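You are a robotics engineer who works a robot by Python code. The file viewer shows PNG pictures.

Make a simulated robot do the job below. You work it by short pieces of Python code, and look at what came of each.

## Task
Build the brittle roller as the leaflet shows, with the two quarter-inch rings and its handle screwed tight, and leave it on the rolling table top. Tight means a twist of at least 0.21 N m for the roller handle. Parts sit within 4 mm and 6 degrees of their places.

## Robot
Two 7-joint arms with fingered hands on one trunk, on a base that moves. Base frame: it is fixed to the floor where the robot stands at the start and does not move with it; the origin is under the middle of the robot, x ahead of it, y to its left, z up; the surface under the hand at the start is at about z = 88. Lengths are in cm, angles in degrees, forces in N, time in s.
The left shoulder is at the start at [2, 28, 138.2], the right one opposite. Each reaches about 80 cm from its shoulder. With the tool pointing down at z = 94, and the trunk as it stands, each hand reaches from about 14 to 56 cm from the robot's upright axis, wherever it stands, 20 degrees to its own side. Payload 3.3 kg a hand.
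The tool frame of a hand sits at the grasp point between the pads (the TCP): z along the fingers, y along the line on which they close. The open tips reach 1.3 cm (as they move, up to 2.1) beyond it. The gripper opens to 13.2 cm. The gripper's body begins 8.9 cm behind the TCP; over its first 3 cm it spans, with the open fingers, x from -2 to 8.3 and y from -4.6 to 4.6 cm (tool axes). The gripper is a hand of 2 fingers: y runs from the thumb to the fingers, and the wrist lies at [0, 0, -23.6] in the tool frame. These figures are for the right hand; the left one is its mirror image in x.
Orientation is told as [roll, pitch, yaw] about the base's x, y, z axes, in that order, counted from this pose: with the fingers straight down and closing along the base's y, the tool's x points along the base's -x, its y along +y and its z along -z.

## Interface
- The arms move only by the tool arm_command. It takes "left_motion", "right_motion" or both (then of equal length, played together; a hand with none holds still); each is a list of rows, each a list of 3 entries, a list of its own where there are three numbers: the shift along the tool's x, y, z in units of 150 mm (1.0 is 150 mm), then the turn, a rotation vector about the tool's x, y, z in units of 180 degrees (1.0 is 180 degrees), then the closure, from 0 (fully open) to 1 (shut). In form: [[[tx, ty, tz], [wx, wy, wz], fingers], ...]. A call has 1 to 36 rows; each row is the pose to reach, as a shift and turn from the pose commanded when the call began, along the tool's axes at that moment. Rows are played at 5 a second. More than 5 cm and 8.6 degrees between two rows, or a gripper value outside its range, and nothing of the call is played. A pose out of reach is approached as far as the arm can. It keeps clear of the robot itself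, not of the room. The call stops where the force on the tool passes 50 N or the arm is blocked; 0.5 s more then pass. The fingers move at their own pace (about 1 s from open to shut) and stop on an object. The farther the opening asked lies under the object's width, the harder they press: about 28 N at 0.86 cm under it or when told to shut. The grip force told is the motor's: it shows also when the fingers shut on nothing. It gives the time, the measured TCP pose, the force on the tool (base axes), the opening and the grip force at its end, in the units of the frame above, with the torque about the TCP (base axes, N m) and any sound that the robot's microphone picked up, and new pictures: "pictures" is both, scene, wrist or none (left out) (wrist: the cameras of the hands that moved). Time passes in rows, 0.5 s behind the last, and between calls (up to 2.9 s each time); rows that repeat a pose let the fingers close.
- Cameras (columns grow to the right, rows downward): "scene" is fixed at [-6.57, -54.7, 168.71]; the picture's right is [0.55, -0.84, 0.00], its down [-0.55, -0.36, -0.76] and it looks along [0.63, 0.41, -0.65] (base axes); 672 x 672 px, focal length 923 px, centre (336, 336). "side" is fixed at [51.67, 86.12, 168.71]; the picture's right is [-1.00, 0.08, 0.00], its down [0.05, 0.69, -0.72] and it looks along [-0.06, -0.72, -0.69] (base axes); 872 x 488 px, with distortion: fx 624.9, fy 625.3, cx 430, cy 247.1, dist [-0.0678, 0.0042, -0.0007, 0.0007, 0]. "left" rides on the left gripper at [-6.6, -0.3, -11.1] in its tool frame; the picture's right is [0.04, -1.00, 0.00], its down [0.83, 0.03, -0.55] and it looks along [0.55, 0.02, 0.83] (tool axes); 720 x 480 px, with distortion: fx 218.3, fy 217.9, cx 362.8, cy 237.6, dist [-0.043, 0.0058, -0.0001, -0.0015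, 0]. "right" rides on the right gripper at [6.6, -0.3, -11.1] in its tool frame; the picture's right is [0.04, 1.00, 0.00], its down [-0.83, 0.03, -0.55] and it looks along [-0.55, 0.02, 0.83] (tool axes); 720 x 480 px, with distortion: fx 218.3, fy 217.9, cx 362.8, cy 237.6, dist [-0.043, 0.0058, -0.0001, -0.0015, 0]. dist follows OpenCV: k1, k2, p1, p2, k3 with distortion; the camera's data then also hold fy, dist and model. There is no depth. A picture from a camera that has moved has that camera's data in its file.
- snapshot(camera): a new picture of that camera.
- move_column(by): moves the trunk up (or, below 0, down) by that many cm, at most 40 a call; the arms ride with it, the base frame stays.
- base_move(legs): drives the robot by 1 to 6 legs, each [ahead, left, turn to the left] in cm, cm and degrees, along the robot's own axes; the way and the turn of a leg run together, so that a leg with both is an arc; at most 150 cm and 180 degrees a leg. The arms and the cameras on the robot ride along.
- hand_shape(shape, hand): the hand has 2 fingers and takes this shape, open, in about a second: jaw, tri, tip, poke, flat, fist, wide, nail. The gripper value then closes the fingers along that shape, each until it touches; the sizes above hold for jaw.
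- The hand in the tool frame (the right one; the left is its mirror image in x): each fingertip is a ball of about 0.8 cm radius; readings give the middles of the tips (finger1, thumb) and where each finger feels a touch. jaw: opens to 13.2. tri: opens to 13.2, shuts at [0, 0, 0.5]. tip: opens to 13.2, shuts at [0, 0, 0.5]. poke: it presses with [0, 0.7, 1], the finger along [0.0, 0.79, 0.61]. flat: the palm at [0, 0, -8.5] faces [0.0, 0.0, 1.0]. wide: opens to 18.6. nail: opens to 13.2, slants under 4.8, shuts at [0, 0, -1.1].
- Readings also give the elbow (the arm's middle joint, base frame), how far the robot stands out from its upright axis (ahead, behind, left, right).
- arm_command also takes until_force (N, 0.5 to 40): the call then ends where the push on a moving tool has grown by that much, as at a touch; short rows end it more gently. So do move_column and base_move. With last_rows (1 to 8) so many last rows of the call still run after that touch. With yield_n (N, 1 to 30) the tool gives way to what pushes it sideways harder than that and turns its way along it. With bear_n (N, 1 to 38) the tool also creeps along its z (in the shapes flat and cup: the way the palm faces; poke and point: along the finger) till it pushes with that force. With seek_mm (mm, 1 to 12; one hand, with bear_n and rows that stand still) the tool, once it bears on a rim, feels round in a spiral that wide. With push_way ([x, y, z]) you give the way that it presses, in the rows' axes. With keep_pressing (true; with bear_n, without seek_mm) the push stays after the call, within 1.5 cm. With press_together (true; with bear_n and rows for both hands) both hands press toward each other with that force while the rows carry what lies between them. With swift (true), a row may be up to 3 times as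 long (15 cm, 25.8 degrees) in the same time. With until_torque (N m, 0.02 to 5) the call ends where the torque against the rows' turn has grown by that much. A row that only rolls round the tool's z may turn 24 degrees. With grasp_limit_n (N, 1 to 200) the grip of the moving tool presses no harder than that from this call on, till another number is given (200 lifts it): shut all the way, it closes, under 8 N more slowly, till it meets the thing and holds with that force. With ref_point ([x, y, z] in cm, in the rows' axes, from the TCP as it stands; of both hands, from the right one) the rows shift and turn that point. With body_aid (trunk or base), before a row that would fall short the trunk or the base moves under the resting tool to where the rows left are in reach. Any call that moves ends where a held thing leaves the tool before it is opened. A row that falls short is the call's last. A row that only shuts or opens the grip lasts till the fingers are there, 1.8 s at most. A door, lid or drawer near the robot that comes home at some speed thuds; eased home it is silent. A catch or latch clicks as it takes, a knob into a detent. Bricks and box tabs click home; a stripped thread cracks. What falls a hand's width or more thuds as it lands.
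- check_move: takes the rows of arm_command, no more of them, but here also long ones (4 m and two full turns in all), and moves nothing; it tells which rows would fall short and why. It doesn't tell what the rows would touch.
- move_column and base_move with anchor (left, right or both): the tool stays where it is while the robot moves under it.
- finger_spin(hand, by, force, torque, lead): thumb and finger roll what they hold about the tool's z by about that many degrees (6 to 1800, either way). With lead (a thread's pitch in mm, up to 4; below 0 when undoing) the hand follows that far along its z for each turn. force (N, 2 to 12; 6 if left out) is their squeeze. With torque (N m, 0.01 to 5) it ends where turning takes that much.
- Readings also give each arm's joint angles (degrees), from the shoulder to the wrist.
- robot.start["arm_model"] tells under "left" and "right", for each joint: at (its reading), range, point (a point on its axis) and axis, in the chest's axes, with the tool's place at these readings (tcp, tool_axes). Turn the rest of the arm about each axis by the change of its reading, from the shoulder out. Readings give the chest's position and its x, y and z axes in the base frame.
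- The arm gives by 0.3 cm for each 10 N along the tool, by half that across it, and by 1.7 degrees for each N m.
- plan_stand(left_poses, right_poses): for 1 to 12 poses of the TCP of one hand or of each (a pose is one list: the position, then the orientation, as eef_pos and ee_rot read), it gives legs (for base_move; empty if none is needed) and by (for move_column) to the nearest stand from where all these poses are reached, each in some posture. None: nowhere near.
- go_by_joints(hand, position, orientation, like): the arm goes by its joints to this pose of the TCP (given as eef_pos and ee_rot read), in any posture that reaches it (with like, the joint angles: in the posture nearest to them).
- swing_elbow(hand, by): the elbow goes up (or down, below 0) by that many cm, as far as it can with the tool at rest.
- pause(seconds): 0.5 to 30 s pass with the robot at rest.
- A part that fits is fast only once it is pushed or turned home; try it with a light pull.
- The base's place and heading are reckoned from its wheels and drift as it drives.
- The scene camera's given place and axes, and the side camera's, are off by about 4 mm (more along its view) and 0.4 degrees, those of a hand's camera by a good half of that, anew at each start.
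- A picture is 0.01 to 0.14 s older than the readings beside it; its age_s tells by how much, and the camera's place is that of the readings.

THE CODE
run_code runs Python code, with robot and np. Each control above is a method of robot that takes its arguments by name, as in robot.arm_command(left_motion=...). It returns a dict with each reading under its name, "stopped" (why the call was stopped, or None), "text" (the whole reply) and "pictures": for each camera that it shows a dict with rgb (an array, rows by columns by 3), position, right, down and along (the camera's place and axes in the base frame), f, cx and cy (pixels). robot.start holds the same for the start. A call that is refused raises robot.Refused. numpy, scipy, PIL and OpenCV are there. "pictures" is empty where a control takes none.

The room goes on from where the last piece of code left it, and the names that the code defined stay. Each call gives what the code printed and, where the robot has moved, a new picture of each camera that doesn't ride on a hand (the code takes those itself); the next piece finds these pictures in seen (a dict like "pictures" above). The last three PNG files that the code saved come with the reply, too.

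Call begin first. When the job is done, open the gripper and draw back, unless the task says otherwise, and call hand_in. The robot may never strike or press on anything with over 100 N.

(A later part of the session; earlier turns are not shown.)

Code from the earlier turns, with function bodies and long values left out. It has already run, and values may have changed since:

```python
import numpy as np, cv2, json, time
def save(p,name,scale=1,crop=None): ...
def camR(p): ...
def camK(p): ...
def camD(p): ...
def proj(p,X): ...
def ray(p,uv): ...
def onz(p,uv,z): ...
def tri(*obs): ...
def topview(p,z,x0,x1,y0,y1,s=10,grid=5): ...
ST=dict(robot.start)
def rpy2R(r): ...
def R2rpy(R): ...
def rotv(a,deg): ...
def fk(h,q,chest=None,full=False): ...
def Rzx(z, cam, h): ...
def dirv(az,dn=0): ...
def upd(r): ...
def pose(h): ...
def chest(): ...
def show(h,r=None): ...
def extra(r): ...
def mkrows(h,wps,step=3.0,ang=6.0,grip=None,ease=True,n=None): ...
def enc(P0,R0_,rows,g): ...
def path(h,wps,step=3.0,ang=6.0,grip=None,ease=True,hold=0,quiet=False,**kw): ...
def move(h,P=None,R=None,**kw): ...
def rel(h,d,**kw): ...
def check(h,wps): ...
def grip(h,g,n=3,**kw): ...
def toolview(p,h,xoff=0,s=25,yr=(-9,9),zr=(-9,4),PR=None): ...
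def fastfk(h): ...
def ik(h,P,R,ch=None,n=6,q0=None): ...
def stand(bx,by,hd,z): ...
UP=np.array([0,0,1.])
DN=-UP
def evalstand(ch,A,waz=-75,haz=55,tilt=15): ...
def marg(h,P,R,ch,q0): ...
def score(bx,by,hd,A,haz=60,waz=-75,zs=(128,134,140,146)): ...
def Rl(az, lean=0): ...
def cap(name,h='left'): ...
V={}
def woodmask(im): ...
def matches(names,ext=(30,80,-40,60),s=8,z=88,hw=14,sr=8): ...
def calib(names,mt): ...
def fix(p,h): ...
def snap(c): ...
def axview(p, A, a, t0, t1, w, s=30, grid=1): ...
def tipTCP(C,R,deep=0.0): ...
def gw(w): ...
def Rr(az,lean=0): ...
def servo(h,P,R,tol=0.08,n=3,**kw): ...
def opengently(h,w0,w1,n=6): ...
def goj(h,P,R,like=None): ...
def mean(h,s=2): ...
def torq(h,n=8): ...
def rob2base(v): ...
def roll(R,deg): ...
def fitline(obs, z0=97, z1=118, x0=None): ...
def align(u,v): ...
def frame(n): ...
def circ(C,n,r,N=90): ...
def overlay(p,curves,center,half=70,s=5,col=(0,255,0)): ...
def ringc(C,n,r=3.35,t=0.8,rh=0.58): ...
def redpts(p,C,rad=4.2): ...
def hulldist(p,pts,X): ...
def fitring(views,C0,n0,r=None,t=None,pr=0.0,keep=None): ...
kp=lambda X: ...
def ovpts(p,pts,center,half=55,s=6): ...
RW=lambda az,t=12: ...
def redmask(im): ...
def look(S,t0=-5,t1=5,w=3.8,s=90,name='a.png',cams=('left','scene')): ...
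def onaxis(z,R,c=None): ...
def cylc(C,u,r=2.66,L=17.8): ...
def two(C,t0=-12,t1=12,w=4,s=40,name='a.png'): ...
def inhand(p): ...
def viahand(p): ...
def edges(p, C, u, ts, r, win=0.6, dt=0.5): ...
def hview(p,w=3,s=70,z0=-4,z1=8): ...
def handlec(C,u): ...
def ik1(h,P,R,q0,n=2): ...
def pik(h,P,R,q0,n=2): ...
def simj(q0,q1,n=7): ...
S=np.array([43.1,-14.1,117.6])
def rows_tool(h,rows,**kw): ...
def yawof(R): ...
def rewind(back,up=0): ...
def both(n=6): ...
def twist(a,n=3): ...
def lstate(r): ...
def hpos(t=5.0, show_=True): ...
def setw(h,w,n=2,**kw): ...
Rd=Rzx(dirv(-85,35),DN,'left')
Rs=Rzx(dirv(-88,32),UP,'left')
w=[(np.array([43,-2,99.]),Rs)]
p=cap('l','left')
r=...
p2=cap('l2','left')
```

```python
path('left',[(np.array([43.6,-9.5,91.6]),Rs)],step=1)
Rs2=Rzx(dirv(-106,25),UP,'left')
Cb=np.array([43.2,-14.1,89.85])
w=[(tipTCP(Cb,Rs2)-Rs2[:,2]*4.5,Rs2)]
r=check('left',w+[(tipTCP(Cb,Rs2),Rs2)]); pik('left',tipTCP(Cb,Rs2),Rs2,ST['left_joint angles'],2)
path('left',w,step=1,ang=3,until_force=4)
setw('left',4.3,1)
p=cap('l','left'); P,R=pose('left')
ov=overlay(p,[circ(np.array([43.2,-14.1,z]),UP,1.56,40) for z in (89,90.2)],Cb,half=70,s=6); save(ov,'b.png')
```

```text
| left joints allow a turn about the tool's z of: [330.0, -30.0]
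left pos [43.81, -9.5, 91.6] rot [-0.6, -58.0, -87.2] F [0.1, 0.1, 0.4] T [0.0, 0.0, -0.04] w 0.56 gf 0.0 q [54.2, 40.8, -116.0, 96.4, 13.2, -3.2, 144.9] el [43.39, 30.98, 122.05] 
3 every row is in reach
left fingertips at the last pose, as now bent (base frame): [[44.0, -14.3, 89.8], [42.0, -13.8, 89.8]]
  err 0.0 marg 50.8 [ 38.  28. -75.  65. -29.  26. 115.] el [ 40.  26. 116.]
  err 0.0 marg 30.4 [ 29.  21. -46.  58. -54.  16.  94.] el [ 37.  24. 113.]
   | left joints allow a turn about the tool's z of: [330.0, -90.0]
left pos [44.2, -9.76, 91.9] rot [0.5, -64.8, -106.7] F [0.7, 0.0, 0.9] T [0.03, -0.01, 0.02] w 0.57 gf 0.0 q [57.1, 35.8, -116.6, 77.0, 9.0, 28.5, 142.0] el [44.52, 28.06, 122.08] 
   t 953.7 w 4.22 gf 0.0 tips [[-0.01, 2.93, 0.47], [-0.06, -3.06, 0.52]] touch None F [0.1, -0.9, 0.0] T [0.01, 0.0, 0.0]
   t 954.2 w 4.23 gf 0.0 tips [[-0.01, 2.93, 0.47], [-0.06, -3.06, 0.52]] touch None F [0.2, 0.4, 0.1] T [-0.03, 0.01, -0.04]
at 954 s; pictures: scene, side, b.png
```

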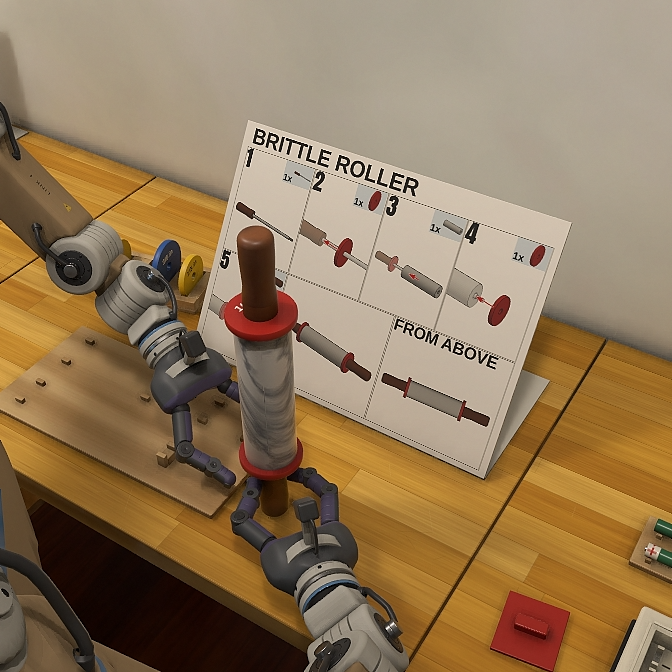

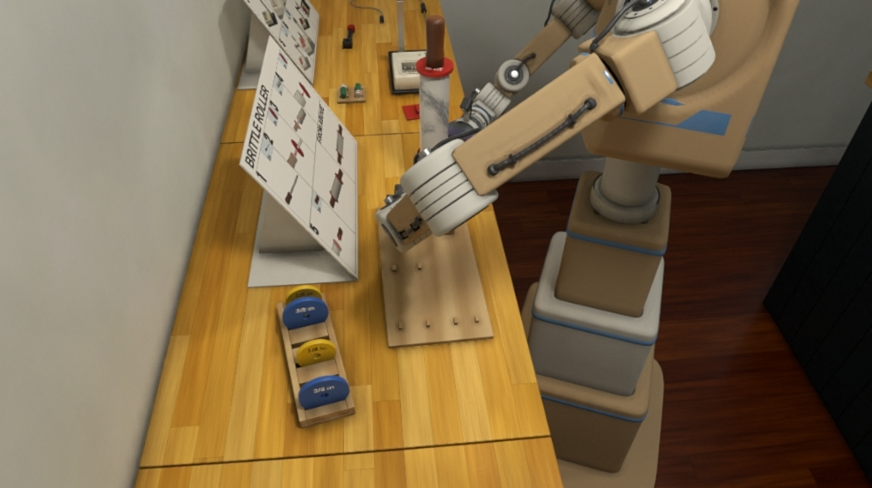

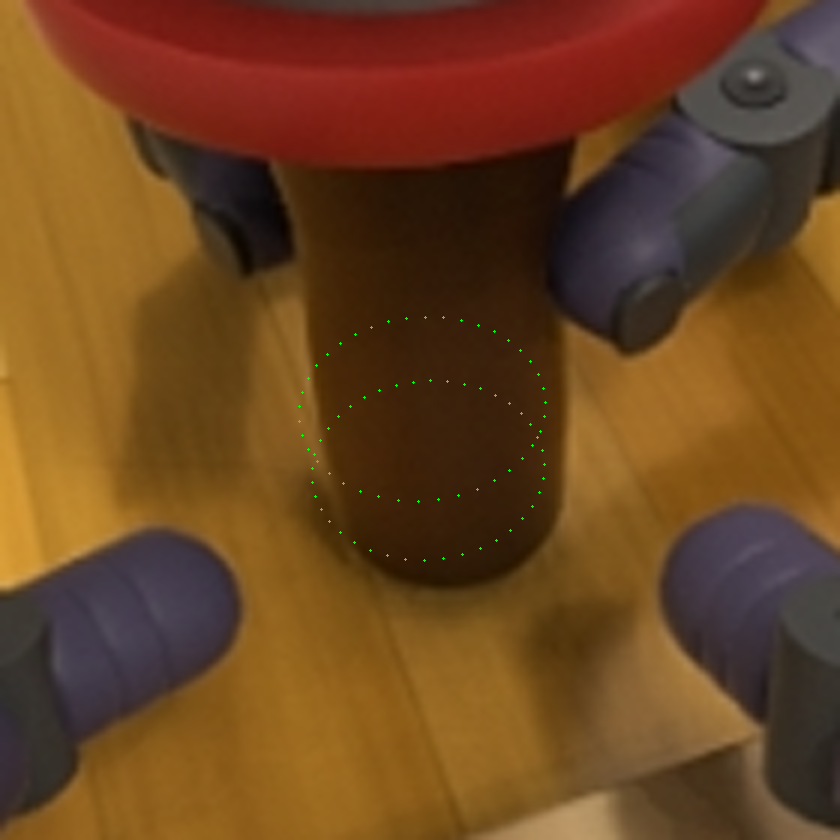

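```python
Cb=np.array([42.96,-14.0,89.8])
r=path('left',[(tipTCP(Cb,Rs2)-Rs2[:,2]*3,Rs2),(tipTCP(Cb,Rs2),Rs2)],step=0.5,until_force=3)
p=cap('l','left')
if not r['stopped']:
    setw('left',3.5,1); setw('left',2.6,2,grasp_limit_n=6); both(2)
p2=cap('l2','left')
save(np.hstack([p['rgb'][60:360,210:510],p2['rgb'][60:360,210:510]]),'b.png',2)
```

```text
| left joints allow a turn about the tool's z of: [340.0, -110.0]
left pos [43.11, -13.58, 89.97] rot [-0.6, -65.2, -105.3] F [0.9, 0.5, 0.7] T [0.01, -0.01, -0.03] w 4.23 gf 0.0 q [53.1, 28.4, -113.8, 69.8, 8.8, 27.6, 142.5] el [43.33, 24.67, 119.65] 
   t 958.1 w 3.71 gf 0.0 tips [[0.01, 2.52, 0.46], [-0.02, -2.62, 0.38]] touch None F [-0.7, 0.7, -0.2] T [0.04, -0.01, 0.04]
   t 958.6 w 3.7 gf 0.2 tips [[0.03, 2.71, 0.57], [-0.02, -2.62, 0.38]] touch None F [1.6, -0.1, -0.2] T [0.03, -0.01, 0.02]
   t 960.1 w 2.94 gf 6.4 tips [[-0.07, 2.22, 0.48], [0.06, -2.11, 0.39]] touch [[-0.01, 1.54, 0.45], [-0.06, -1.46, 0.41]] F [2.0, -1.9, 0.0] T [0.03, 0.0, 0.02]
   t 960.6 w 2.93 gf 6.3 tips [[-0.07, 2.22, 0.48], [0.06, -2.11, 0.39]] touch [[-0.07, 1.62, 0.54], [0.05, -1.55, 0.42]] F [1.3, -1.9, -0.8] T [-0.01, -0.02, 0.0]
  yaw 74.7 TL [0.   0.   0.01] TR [ 0.03 -0.01 -0.01] FL [ 1.4 -1.9  0.1] FR [-0.3  0.9 -0.7] tipsL [2.22, -2.11] tipsR [[1.98, 0.49], [-1.99, 0.36]] 2.93 6.5
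at 962 s; pictures: scene, side, b.png
```

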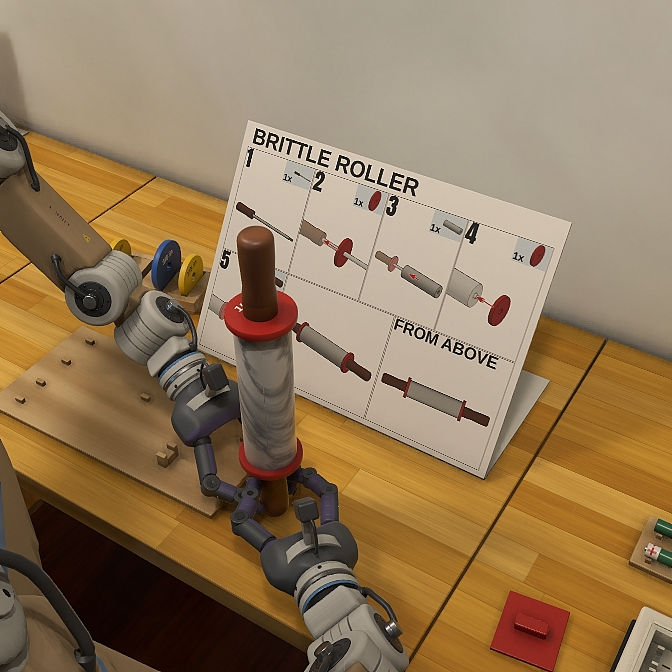

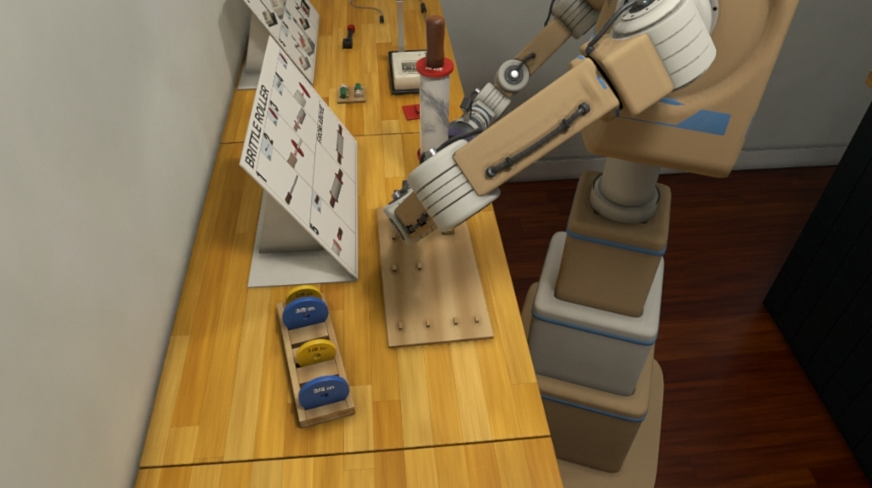

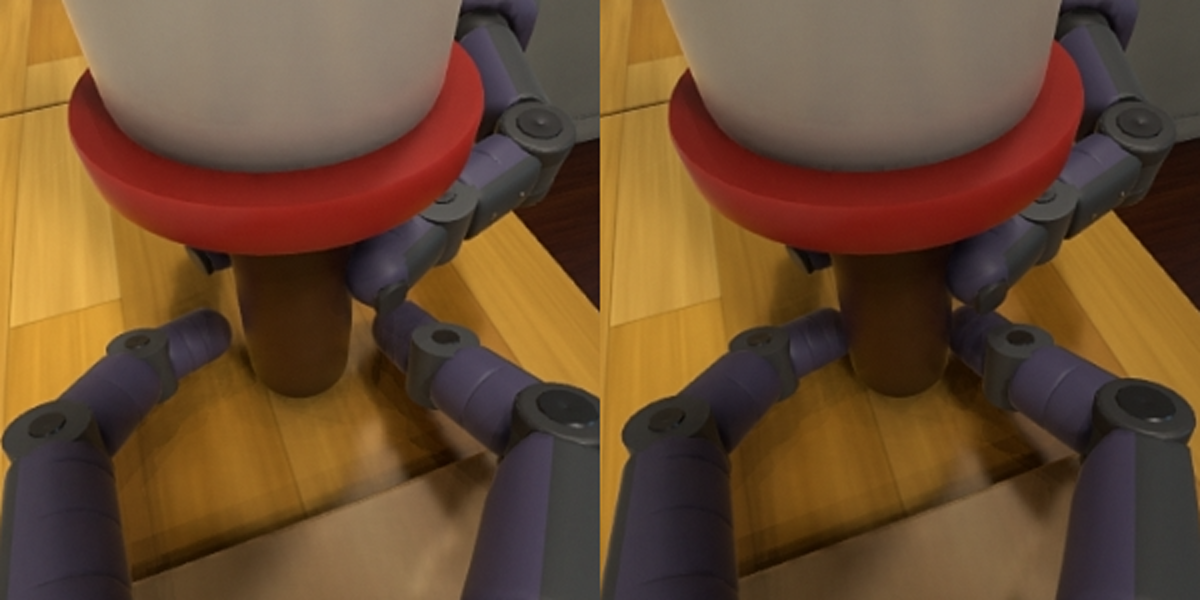

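```python
setw('left',4.3,2)
P,R=pose('left')
path('left',[(P-Rs2[:,2]*5,Rs2)],step=0.8)
Rb=Rzx(dirv(-88,10),UP,'left'); Cm=np.array([43.0,-14.05,108.5])
w=[(np.array([43.5,-4,98.]),Rs),(tipTCP(Cm,Rb)-Rb[:,2]*7,Rb)]
r=check('left',w+[(tipTCP(Cm,Rb),Rb)])
if 'every row' in r['text']:
    path('left',w,step=1.5,ang=4)
    setw('left',8.0,2)
    look(Cm,-12,10,4,35,'a.png',cams=('left','scene','side'))
```

```text
t 962.8 w 4.28 gf 0.0 tips [[0.01, 2.98, 0.47], [0.04, -2.97, 0.45]] touch None F [-0.6, -1.2, 0.4] T [-0.01, 0.01, 0.01]
   t 963.3 w 4.27 gf 0.1 tips [[0.01, 2.98, 0.47], [0.04, -2.97, 0.45]] touch None F [-0.5, 1.6, 0.0] T [0.02, 0.01, 0.0]
   | left joints allow a turn about the tool's z of: [330.0, -90.0]
left pos [44.41, -9.12, 92.14] rot [0.5, -65.1, -106.4] F [-0.4, -0.4, -0.9] T [0.02, -0.02, -0.01] w 4.27 gf 0.0 q [57.3, 36.8, -117.3, 77.6, 10.1, 28.9, 142.2] el [44.27, 28.67, 122.49] 
5 every row is in reach
left fingertips at the last pose, as now bent (base frame): [[45.9, -14.0, 108.5], [39.9, -14.1, 108.5]]
   | left joints allow a turn about the tool's z of: [310.0, -30.0]
left pos [42.59, -6.67, 109.95] rot [0.3, -80.2, -88.4] F [0.1, -1.1, -0.8] T [-0.03, 0.0, 0.03] w 4.27 gf 0.0 q [60.2, 61.5, -115.1, 122.0, 23.4, 6.5, 140.0] el [41.71, 39.27, 127.92] 
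   t 971.2 w 7.99 gf 0.0 tips [[-0.06, 4.68, 0.59], [-0.03, -4.95, 0.57]] touch None F [-0.2, 0.3, 0.1] T [-0.03, 0.01, -0.01]
   t 971.7 w 8.0 gf 0.0 tips [[-0.06, 4.68, 0.59], [-0.03, -4.95, 0.57]] touch None F [0.5, -0.4, 0.6] T [0.03, 0.01, -0.05]
left b [ 1.    0.07 -0.  ] u0 140
scene b [-0.63  0.77  0.  ] u0 140
side b [ 1.   -0.09  0.  ] u0 140
at 972 s; pictures: scene, side, a.png
```

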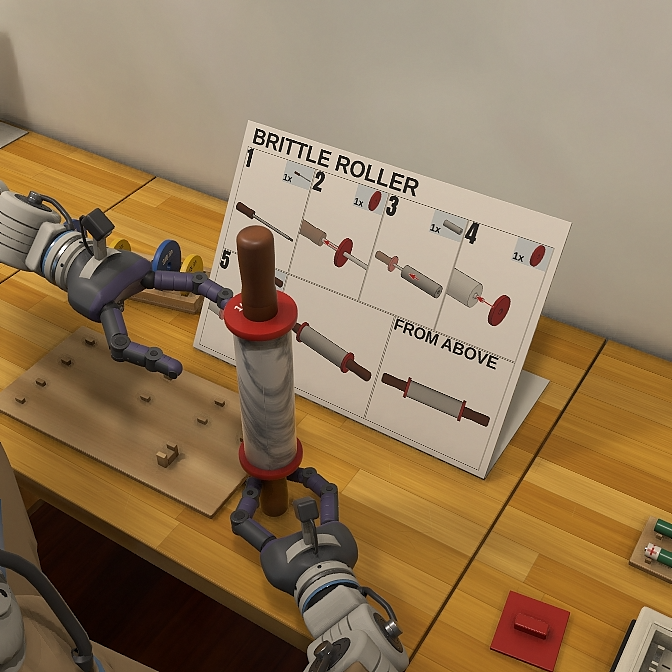

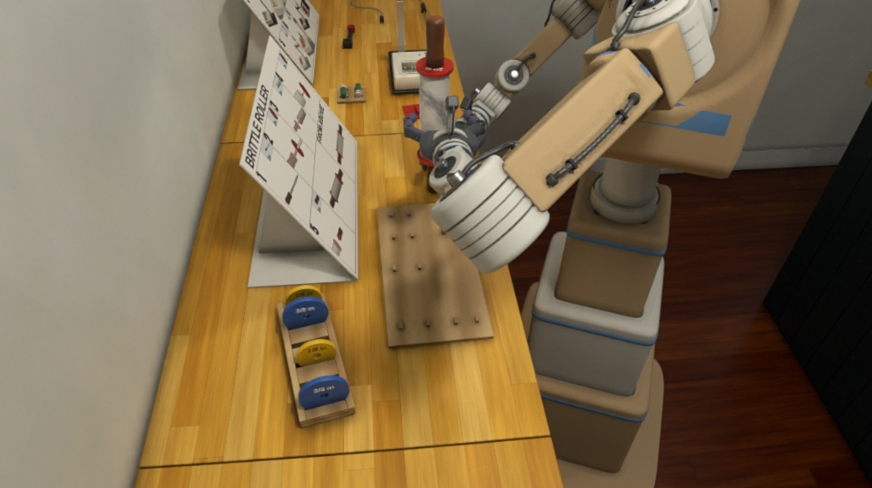

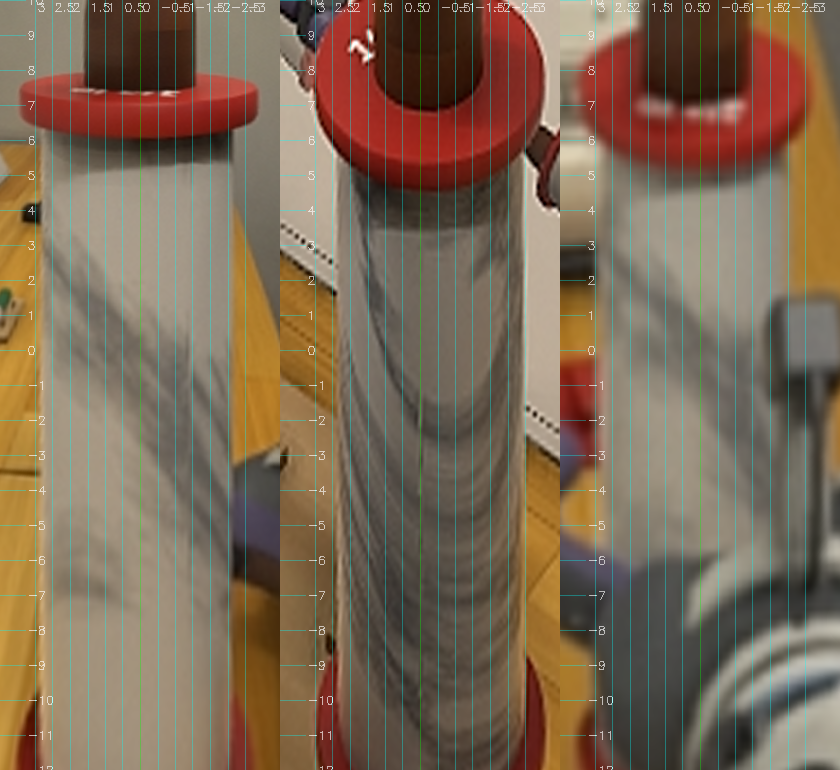

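```python
Cm=np.array([43.1,-14.1,108.5])
r=path('left',[(tipTCP(Cm,Rb)-Rb[:,2]*3,Rb),(tipTCP(Cm,Rb),Rb)],step=0.8,until_force=3)
if not r['stopped']:
    setw('left',5.9,1); setw('left',4.9,2,grasp_limit_n=6); both(2)
p2=cap('l2','left')
save(p2['rgb'],'b.png',1.5)
```

```text
| left joints allow a turn about the tool's z of: [320.0, -30.0]
left pos [43.05, -13.69, 108.45] rot [0.5, -80.1, -88.5] F [-0.4, 0.4, 0.1] T [0.03, 0.02, 0.0] w 8.0 gf 0.1 q [59.8, 47.1, -112.7, 114.0, 24.4, -0.7, 143.2] el [43.84, 33.05, 125.01] 
   t 976.4 w 5.77 gf 0.0 tips [[0.0, 3.7, 0.51], [0.01, -3.75, 0.52]] touch None F [0.0, -0.2, 0.3] T [-0.01, 0.0, -0.02]
   t 976.9 w 5.82 gf 0.0 tips [[0.0, 3.7, 0.51], [0.01, -3.75, 0.52]] touch None F [-0.2, 0.3, -0.1] T [-0.01, 0.0, 0.03]
   t 978.3 w 5.24 gf 5.6 tips [[-0.02, 3.45, 0.5], [0.08, -3.5, 0.49]] touch None F [0.2, -1.3, -0.8] T [-0.02, 0.0, 0.01]
   t 978.9 w 5.24 gf 5.9 tips [[-0.02, 3.45, 0.5], [0.08, -3.5, 0.49]] touch None F [-0.3, 0.0, 0.4] T [-0.02, -0.02, -0.01]
  yaw 91.5 TL [ 0.03 -0.01  0.01] TR [ 0.01 -0.01  0.01] FL [-0.3  0.   0.3] FR [-0.2 -0.3 -1.4] tipsL [3.45, -3.5] tipsR [[2.04, 0.53], [-1.99, 0.36]] 5.24 5.9
at 980 s; pictures: scene, side, b.png
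```

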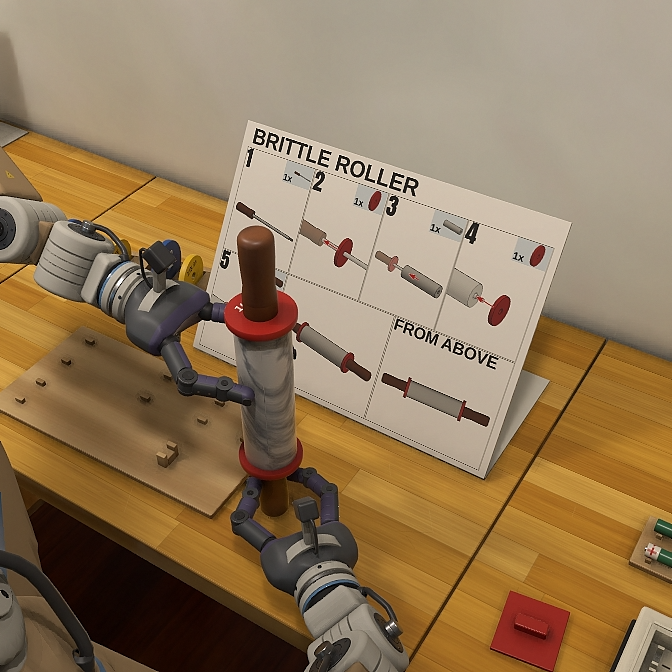

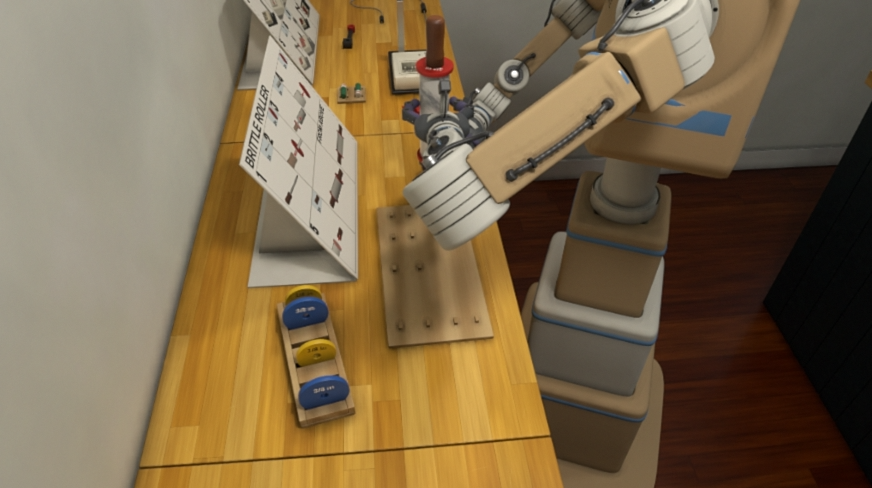

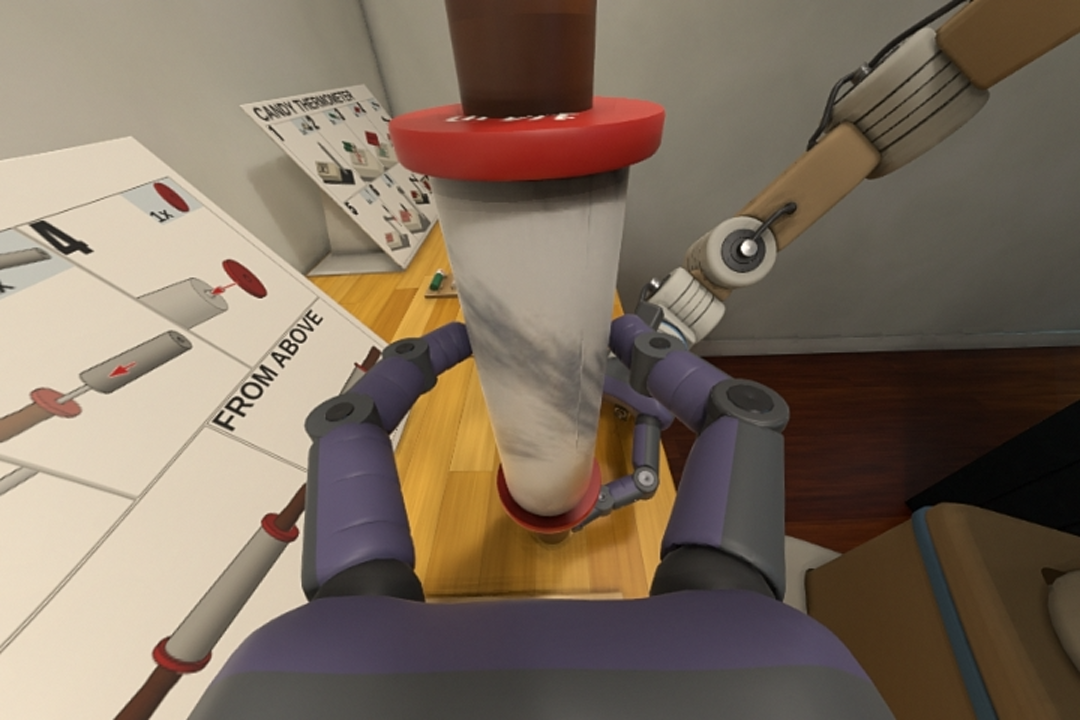

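```python
for d in (0.2,0.2,0.3,-0.3,-0.3,-0.3,0.2):
    P0=pose('left')[0]
    r=rel('left',[0,0,d],step=0.05,ease=False,quiet=True); f1=r['left_contact_force'][2]
    r=upd(robot.pause(seconds=1)); print(d,'z',pose('left')[0][2],'f',f1,'mean',r['left_mean force'],'R',r['right_mean force'],r['left_grip_width'],r['left_grasp_force'],r.get('left_touch'))
```

```text
0.2 z 108.45 f -4.5 mean [-0.17, 0.1, -4.9] R [0.33, -0.22, -1.13] 5.22 6.3 None
0.2 z 108.81 f -5.9 mean [0.4, 0.15, -5.76] R [-0.27, -0.07, -0.95] 5.22 6.0 None
0.3 z 108.97 f -10.7 mean [0.13, 0.02, -8.44] R [-0.17, -0.32, -0.44] 5.22 6.0 None
-0.3 z 108.96 f 4.3 mean [-0.02, -0.04, 3.59] R [0.54, -0.23, -0.85] 5.22 6.0 None
-0.3 z 108.85 f 8.0 mean [-0.62, -0.02, 7.34] R [0.91, -0.08, -1.3] 5.22 6.5 None
-0.3 z 108.61 f 9.9 mean [-0.83, 0.26, 8.11] R [1.27, -0.46, -1.45] 5.22 5.9 None
0.2 z 108.49 f 2.3 mean [-0.32, 0.26, 1.57] R [0.05, 0.01, -1.58] 5.22 6.0 None
at 996 s; pictures: scene, side
```

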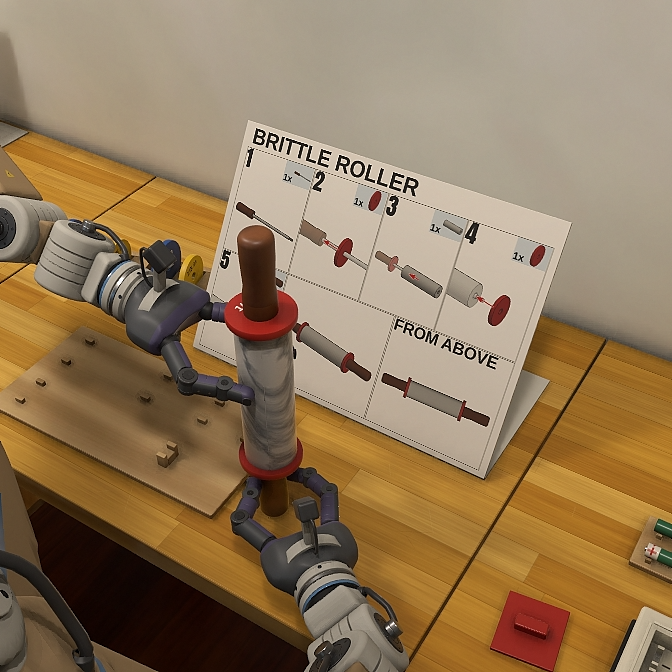

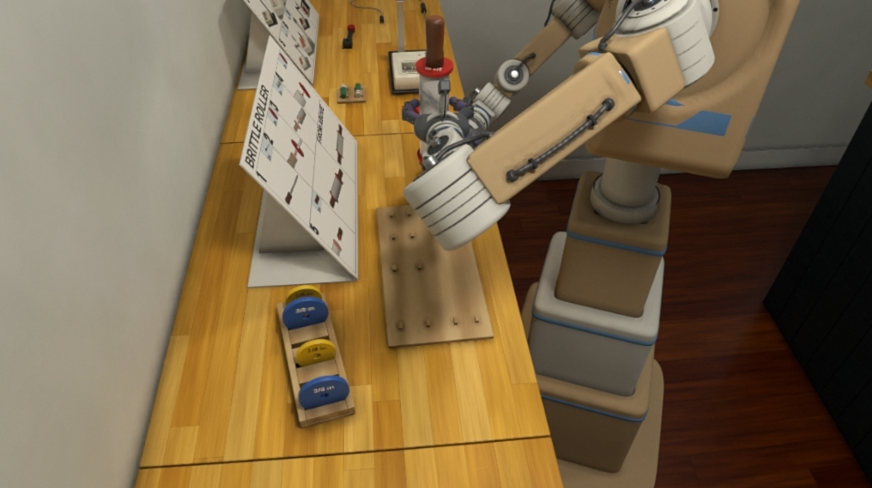

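```python
setw('left',8.0,2)
P,R=pose('left')
Ch=np.array([43.1,-14.05,122.6])
w=[(P-Rb[:,2]*7,Rb),(tipTCP(Ch,Rb)-Rb[:,2]*6,Rb)]
r=check('left',w+[(tipTCP(Ch,Rb),Rb)])
if 'every row' in r['text']:
    path('left',w,step=1.5,ang=4)
    setw('left',5.0,2); upd(robot.pause(seconds=2))
    look(S,-3,9,3.8,55,'a.png',cams=('left','scene','side'))
```

```text
t 997.1 w 7.94 gf 0.2 tips [[0.03, 4.75, 0.46], [0.02, -5.01, 0.45]] touch None F [-0.3, 0.2, 0.3] T [-0.02, 0.01, -0.01]
   t 997.6 w 7.94 gf 0.0 tips [[0.03, 4.75, 0.46], [0.02, -5.01, 0.45]] touch None F [-0.3, 0.5, 0.0] T [0.03, -0.02, 0.01]
4 every row is in reach
left fingertips at the last pose, as now bent (base frame): [[47.8, -13.8, 122.6], [38.1, -14.2, 122.6]]
   | left joints allow a turn about the tool's z of: [330.0, -10.0]
left pos [42.82, -7.6, 123.65] rot [-0.2, -80.1, -87.9] F [-0.1, 1.2, 0.0] T [0.02, -0.03, -0.01] w 7.94 gf 0.0 q [83.0, 70.4, -107.4, 140.2, 5.4, -5.3, 160.6] el [41.27, 41.98, 134.7] 
   t 1003.3 w 4.95 gf 0.0 tips [[-0.03, 3.22, 0.54], [-0.03, -3.32, 0.41]] touch None F [-0.3, -0.1, 0.6] T [-0.02, -0.02, 0.01]
   t 1003.8 w 4.95 gf 0.1 tips [[0.0, 3.32, 0.5], [-0.03, -3.32, 0.41]] touch None F [1.3, -0.1, 0.3] T [-0.04, 0.0, -0.02]
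left b [ 1.    0.07 -0.  ] u0 209.0
scene b [-0.63  0.77  0.  ] u0 209.0
side b [ 1.   -0.09  0.  ] u0 209.0
at 1006 s; pictures: scene, side, a.png
```

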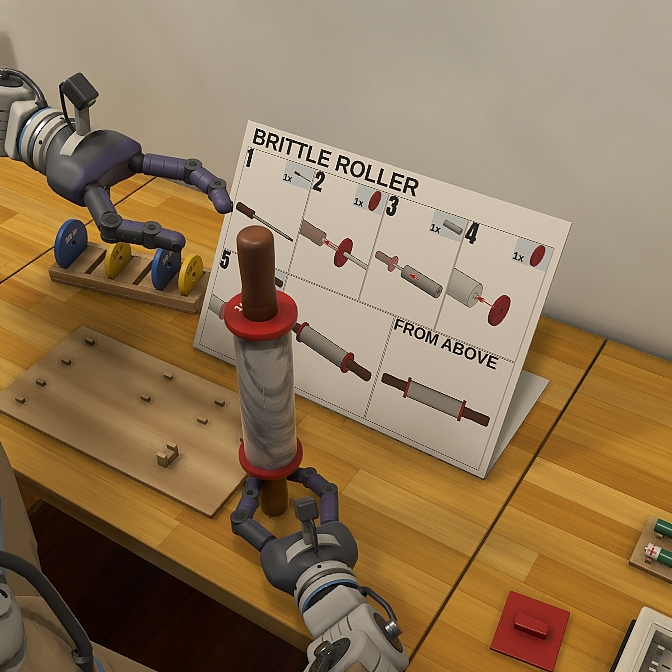

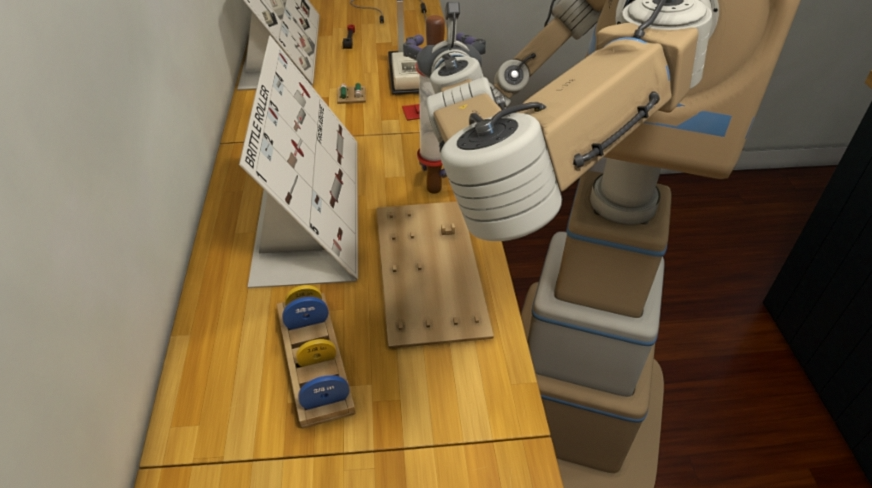

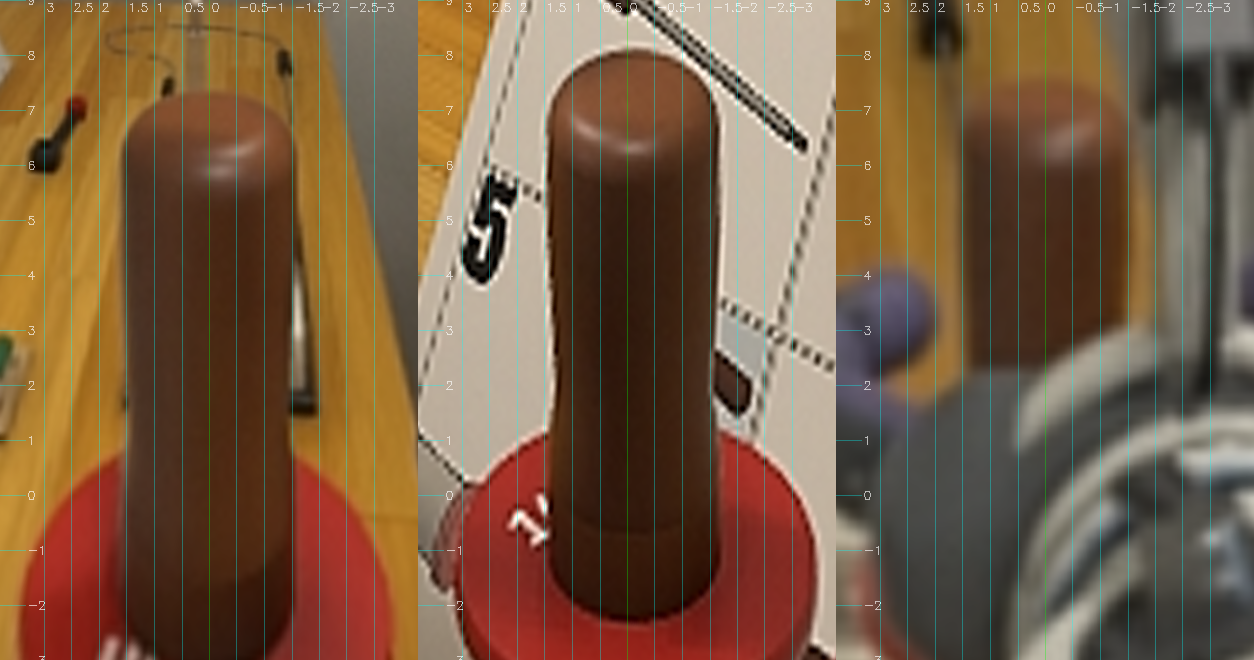

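```python
Ch=np.array([43.08,-13.97,122.6])
r=path('left',[(tipTCP(Ch,Rb)-Rb[:,2]*2,Rb),(tipTCP(Ch,Rb),Rb)],step=0.8,until_force=3)
servo('left',tipTCP(Ch,Rb),Rb,tol=0.1,n=2)
setw('left',3.6,1); setw('left',2.65,2,grasp_limit_n=6)
for d in (0.2,0.2,-0.3,-0.3,-0.2,0.2):
    r=rel('left',[0,0,d],step=0.05,ease=False,quiet=True); f1=r['left_contact_force'][2]
    r=upd(robot.pause(seconds=1)); print(d,'z',pose('left')[0][2],'f',f1,'mean',r['left_mean force'],'R',r['right_mean force'],r['left_grip_width'],r['left_grasp_force'],r.get('left_touch'))
    if r['left_grasp_force']<4: break
look(S,-3,9,3.8,55,'a.png',cams=('left','scene'))
```

```text
| left joints allow a turn about the tool's z of: [330.0, -10.0]
left pos [43.11, -13.54, 122.74] rot [-0.1, -80.0, -88.2] F [0.4, 0.0, -0.2] T [-0.02, -0.01, 0.01] w 4.95 gf 0.1 q [80.2, 55.9, -105.0, 134.0, 7.4, -13.5, 161.5] el [45.1, 36.01, 132.62] 
left pos [43.11, -13.54, 122.74] rot [-0.1, -80.0, -88.2] F [0.4, 0.0, -0.2] T [-0.02, -0.01, 0.01] w 4.95 gf 0.1 q [80.2, 55.9, -105.0, 134.0, 7.4, -13.5, 161.5] el [45.1, 36.01, 132.62] 
   t 1009.8 w 3.51 gf 0.2 tips [[0.02, 2.27, 0.43], [-0.04, -2.46, 0.35]] touch None F [0.8, 0.4, -0.5] T [0.0, -0.03, -0.01]
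   t 1010.3 w 3.59 gf 0.0 tips [[0.02, 2.57, 0.51], [-0.1, -2.7, 0.52]] touch None F [0.6, 0.4, 0.5] T [-0.02, 0.01, -0.01]
   t 1011.8 w 2.96 gf 5.8 tips [[0.01, 2.36, 0.46], [0.04, -2.39, 0.43]] touch None F [0.0, 0.8, 0.0] T [0.02, 0.02, 0.0]
   t 1012.3 w 2.91 gf 2.1 tips [[0.01, 2.36, 0.46], [-0.02, -2.25, 0.55]] touch None F [-0.1, 0.0, -0.2] T [-0.01, 0.0, 0.0]
0.2 z 122.98 f -4.3 mean [-0.05, -0.26, -3.02] R [0.6, 0.0, -0.94] 2.85 5.0 None
0.2 z 123.18 f -4.0 mean [-0.01, -0.08, -3.0] R [-0.25, 0.51, -0.56] 2.85 5.3 None
-0.3 z 122.84 f 4.8 mean [0.2, -0.65, 2.98] R [0.1, 0.63, -0.88] 2.85 5.3 None
-0.3 z 122.55 f 4.4 mean [0.28, -0.41, 2.92] R [-0.26, 1.23, -0.71] 2.82 4.8 None
-0.2 z 122.42 f 2.9 mean [0.36, -0.52, 1.22] R [-0.35, 1.78, -0.65] 2.75 3.3 None
left b [ 1.    0.07 -0.  ] u0 209.0
scene b [-0.63  0.77  0.  ] u0 209.0
at 1024 s; pictures: scene, side, a.png
```

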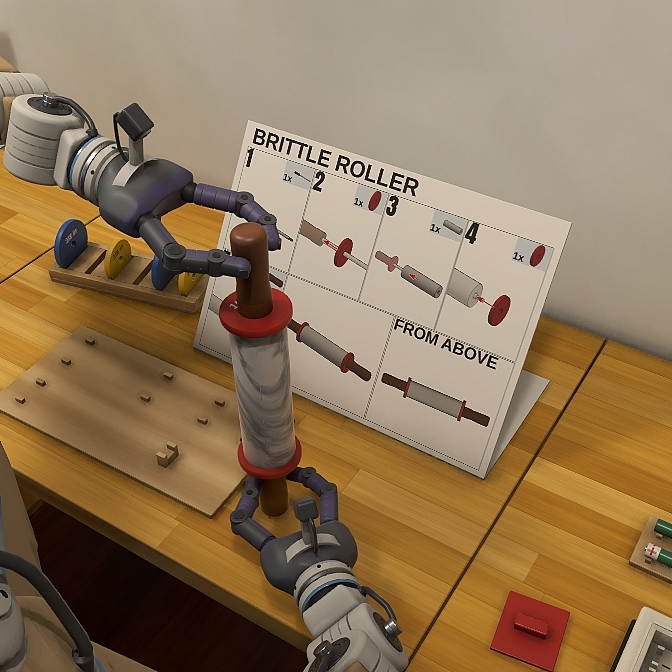

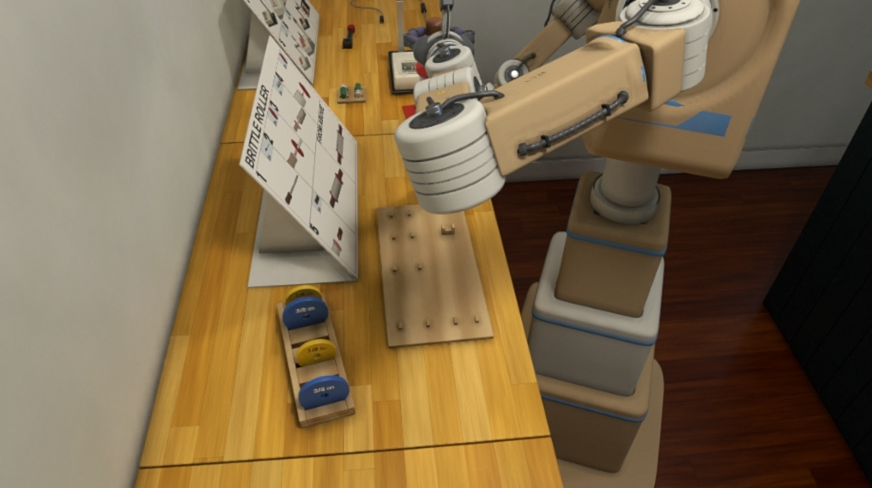

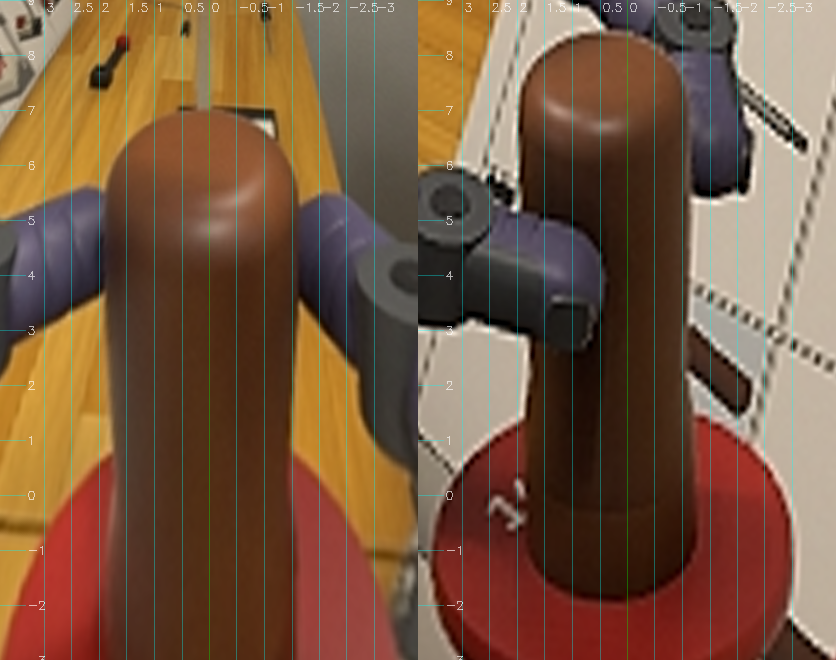

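```python
opengently('left',2.8,8.0,8)
P,R=pose('left')
path('left',[(P-Rb[:,2]*6,Rb),(np.array([42.5,-6,116.]),Rb)],step=1.5)
both(2)
sc=snap('scene'); sd=snap('side'); pl=cap('l','left')
t1=topview(sc,88,26,66,-48,4,s=14,grid=5); t2=topview(V['cr'],88,26,66,-48,4,s=14,grid=5)
t3=topview(V['l1'],88,26,66,-48,4,s=14,grid=5)
print(type(t1))
save(np.hstack([t1,t3]),'a.png'); save(t2,'b.png')
```

```text
| left joints allow a turn about the tool's z of: [330.0, -10.0]
left pos [43.2, -13.43, 122.43] rot [0.0, -80.1, -88.1] F [0.1, 0.0, -1.0] T [0.04, 0.02, -0.02] w 7.99 gf 0.1 q [79.3, 56.0, -104.9, 133.9, 7.8, -13.3, 160.6] el [45.13, 35.93, 132.7] 
   | left joints allow a turn about the tool's z of: [310.0, -20.0]
left pos [42.46, -6.04, 115.97] rot [-0.5, -80.1, -87.0] F [-0.5, 0.2, -0.9] T [0.0, 0.05, 0.01] w 8.01 gf 0.0 q [66.8, 68.8, -111.3, 133.0, 16.0, 1.2, 144.5] el [40.42, 42.17, 130.95] 
  yaw 93.0 TL [0.01 0.01 0.01] TR [-0.02  0.01 -0.01] FL [-0.2  0.1  0.1] FR [-0.1 -0.2 -0.8] tipsL [4.79, -4.88] tipsR [[2.15, 0.48], [-1.99, 0.36]] 8.01 0.1
<class 'numpy.ndarray'>
at 1031 s; pictures: scene, side, a.png, b.png
```

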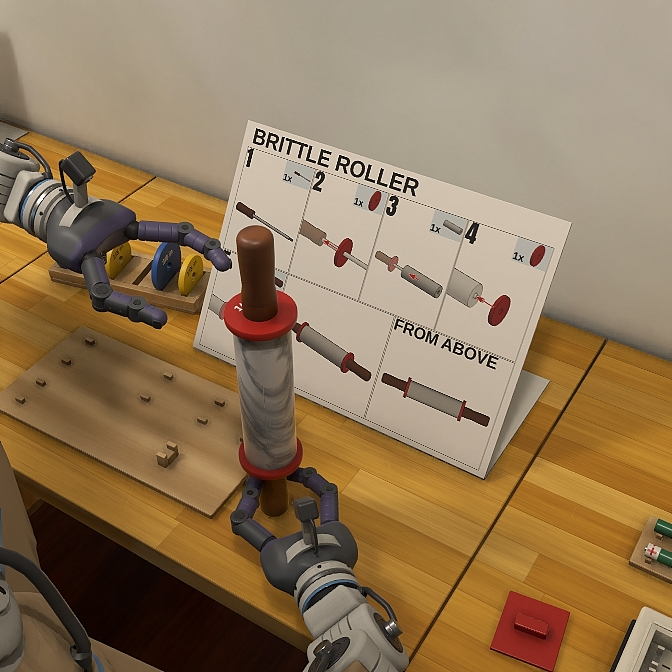

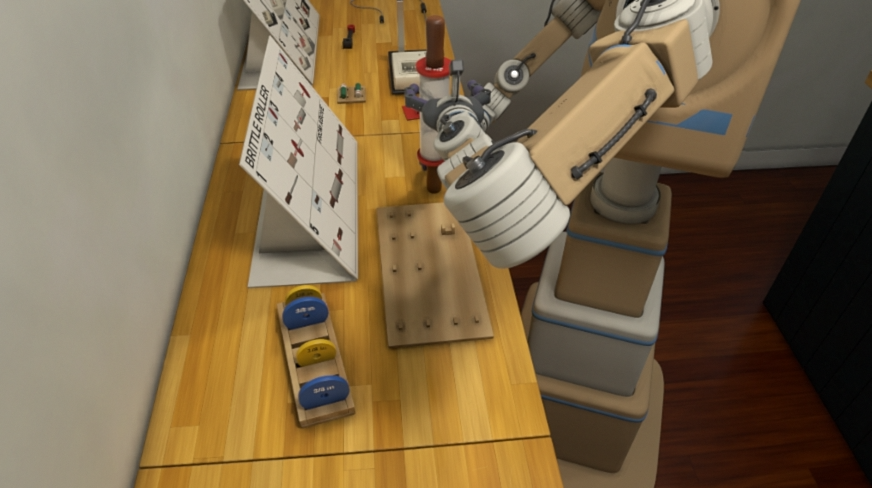

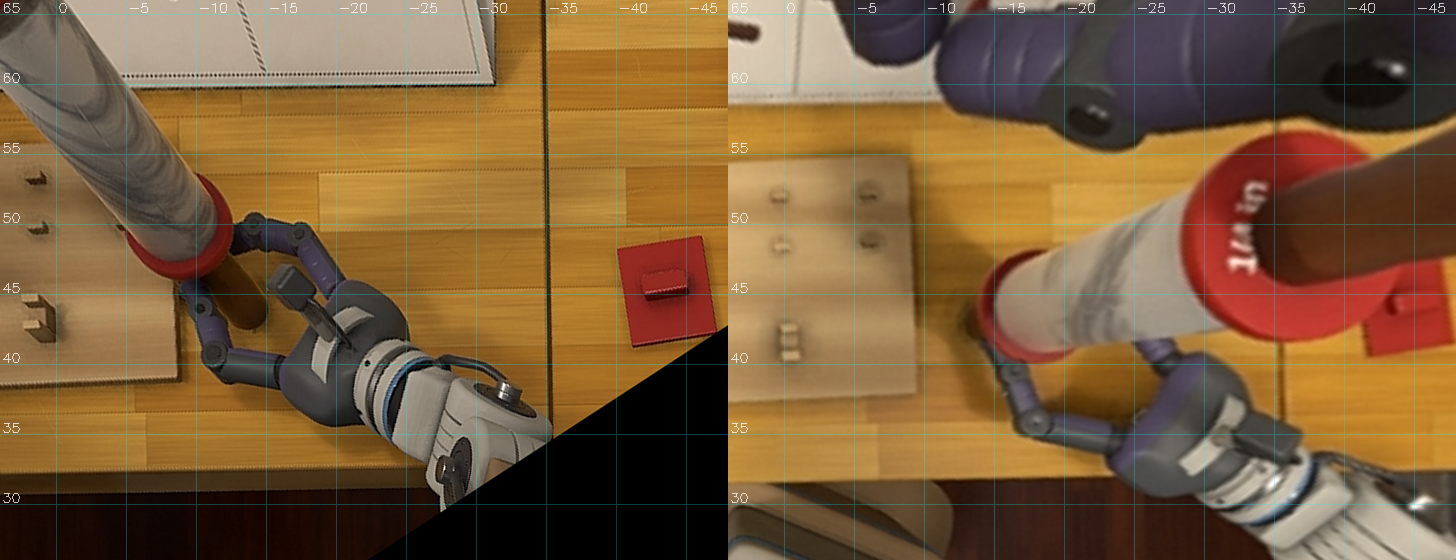

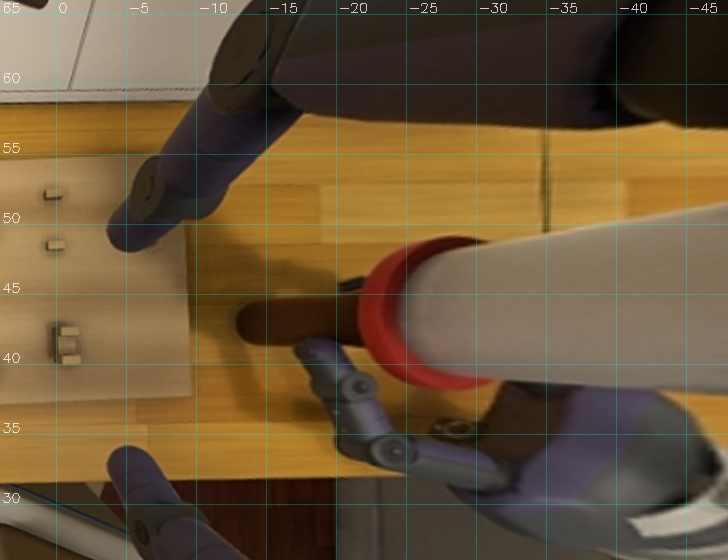

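```python
Rc=Rzx(dirv(-80,18),UP,'left')
Cc=np.array([43.08,-14.02,117.35])
setw('left',5.0,1)
path('left',[(tipTCP(Cc,Rc)-Rc[:,2]*6,Rc)],step=1,ang=3)
upd(robot.pause(seconds=2))
look(S,-3,5,3.8,65,'a.png',cams=('left','scene','side'))
r=check('left',[(tipTCP(Cc,Rc),Rc),(tipTCP(Cc,rotv(UP,-25)@Rc),rotv(UP,-25)@Rc)])
```

```text
t 1032.6 w 4.79 gf 0.1 tips [[-0.01, 3.16, 0.48], [0.04, -3.25, 0.51]] touch None F [-0.2, -0.8, -0.8] T [0.0, -0.01, -0.01]
   t 1033.1 w 5.0 gf 0.1 tips [[0.01, 3.3, 0.58], [-0.01, -3.45, 0.5]] touch None F [-0.3, 0.5, -0.5] T [0.02, -0.01, 0.03]
   | left hand out of reach, approached as far as the arm can: row 6 (row 6: joint 4 at its end (1 is at the shoulder); short by 0.5 cm and 1.0 degrees)
   | left joints allow a turn about the tool's z of: [330.0, -10.0]
left pos [41.99, -7.76, 118.98] rot [-0.3, -72.9, -80.7] F [0.7, 0.8, -0.1] T [-0.02, -0.04, -0.03] w 5.01 gf 0.0 q [68.8, 67.0, -98.9, 144.2, 2.2, -22.2, 156.3] el [41.36, 40.78, 131.52] 
left b [ 0.98  0.2  -0.  ] u0 247.0
scene b [-0.63  0.77  0.  ] u0 247.0
side b [ 1.   -0.09  0.  ] u0 247.0
3 every row is in reach
left fingertips at the last pose, as now bent (base frame): [[46.4, -14.9, 117.3], [39.9, -13.2, 117.3]]
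at 1037 s; pictures: scene, side, a.png
```

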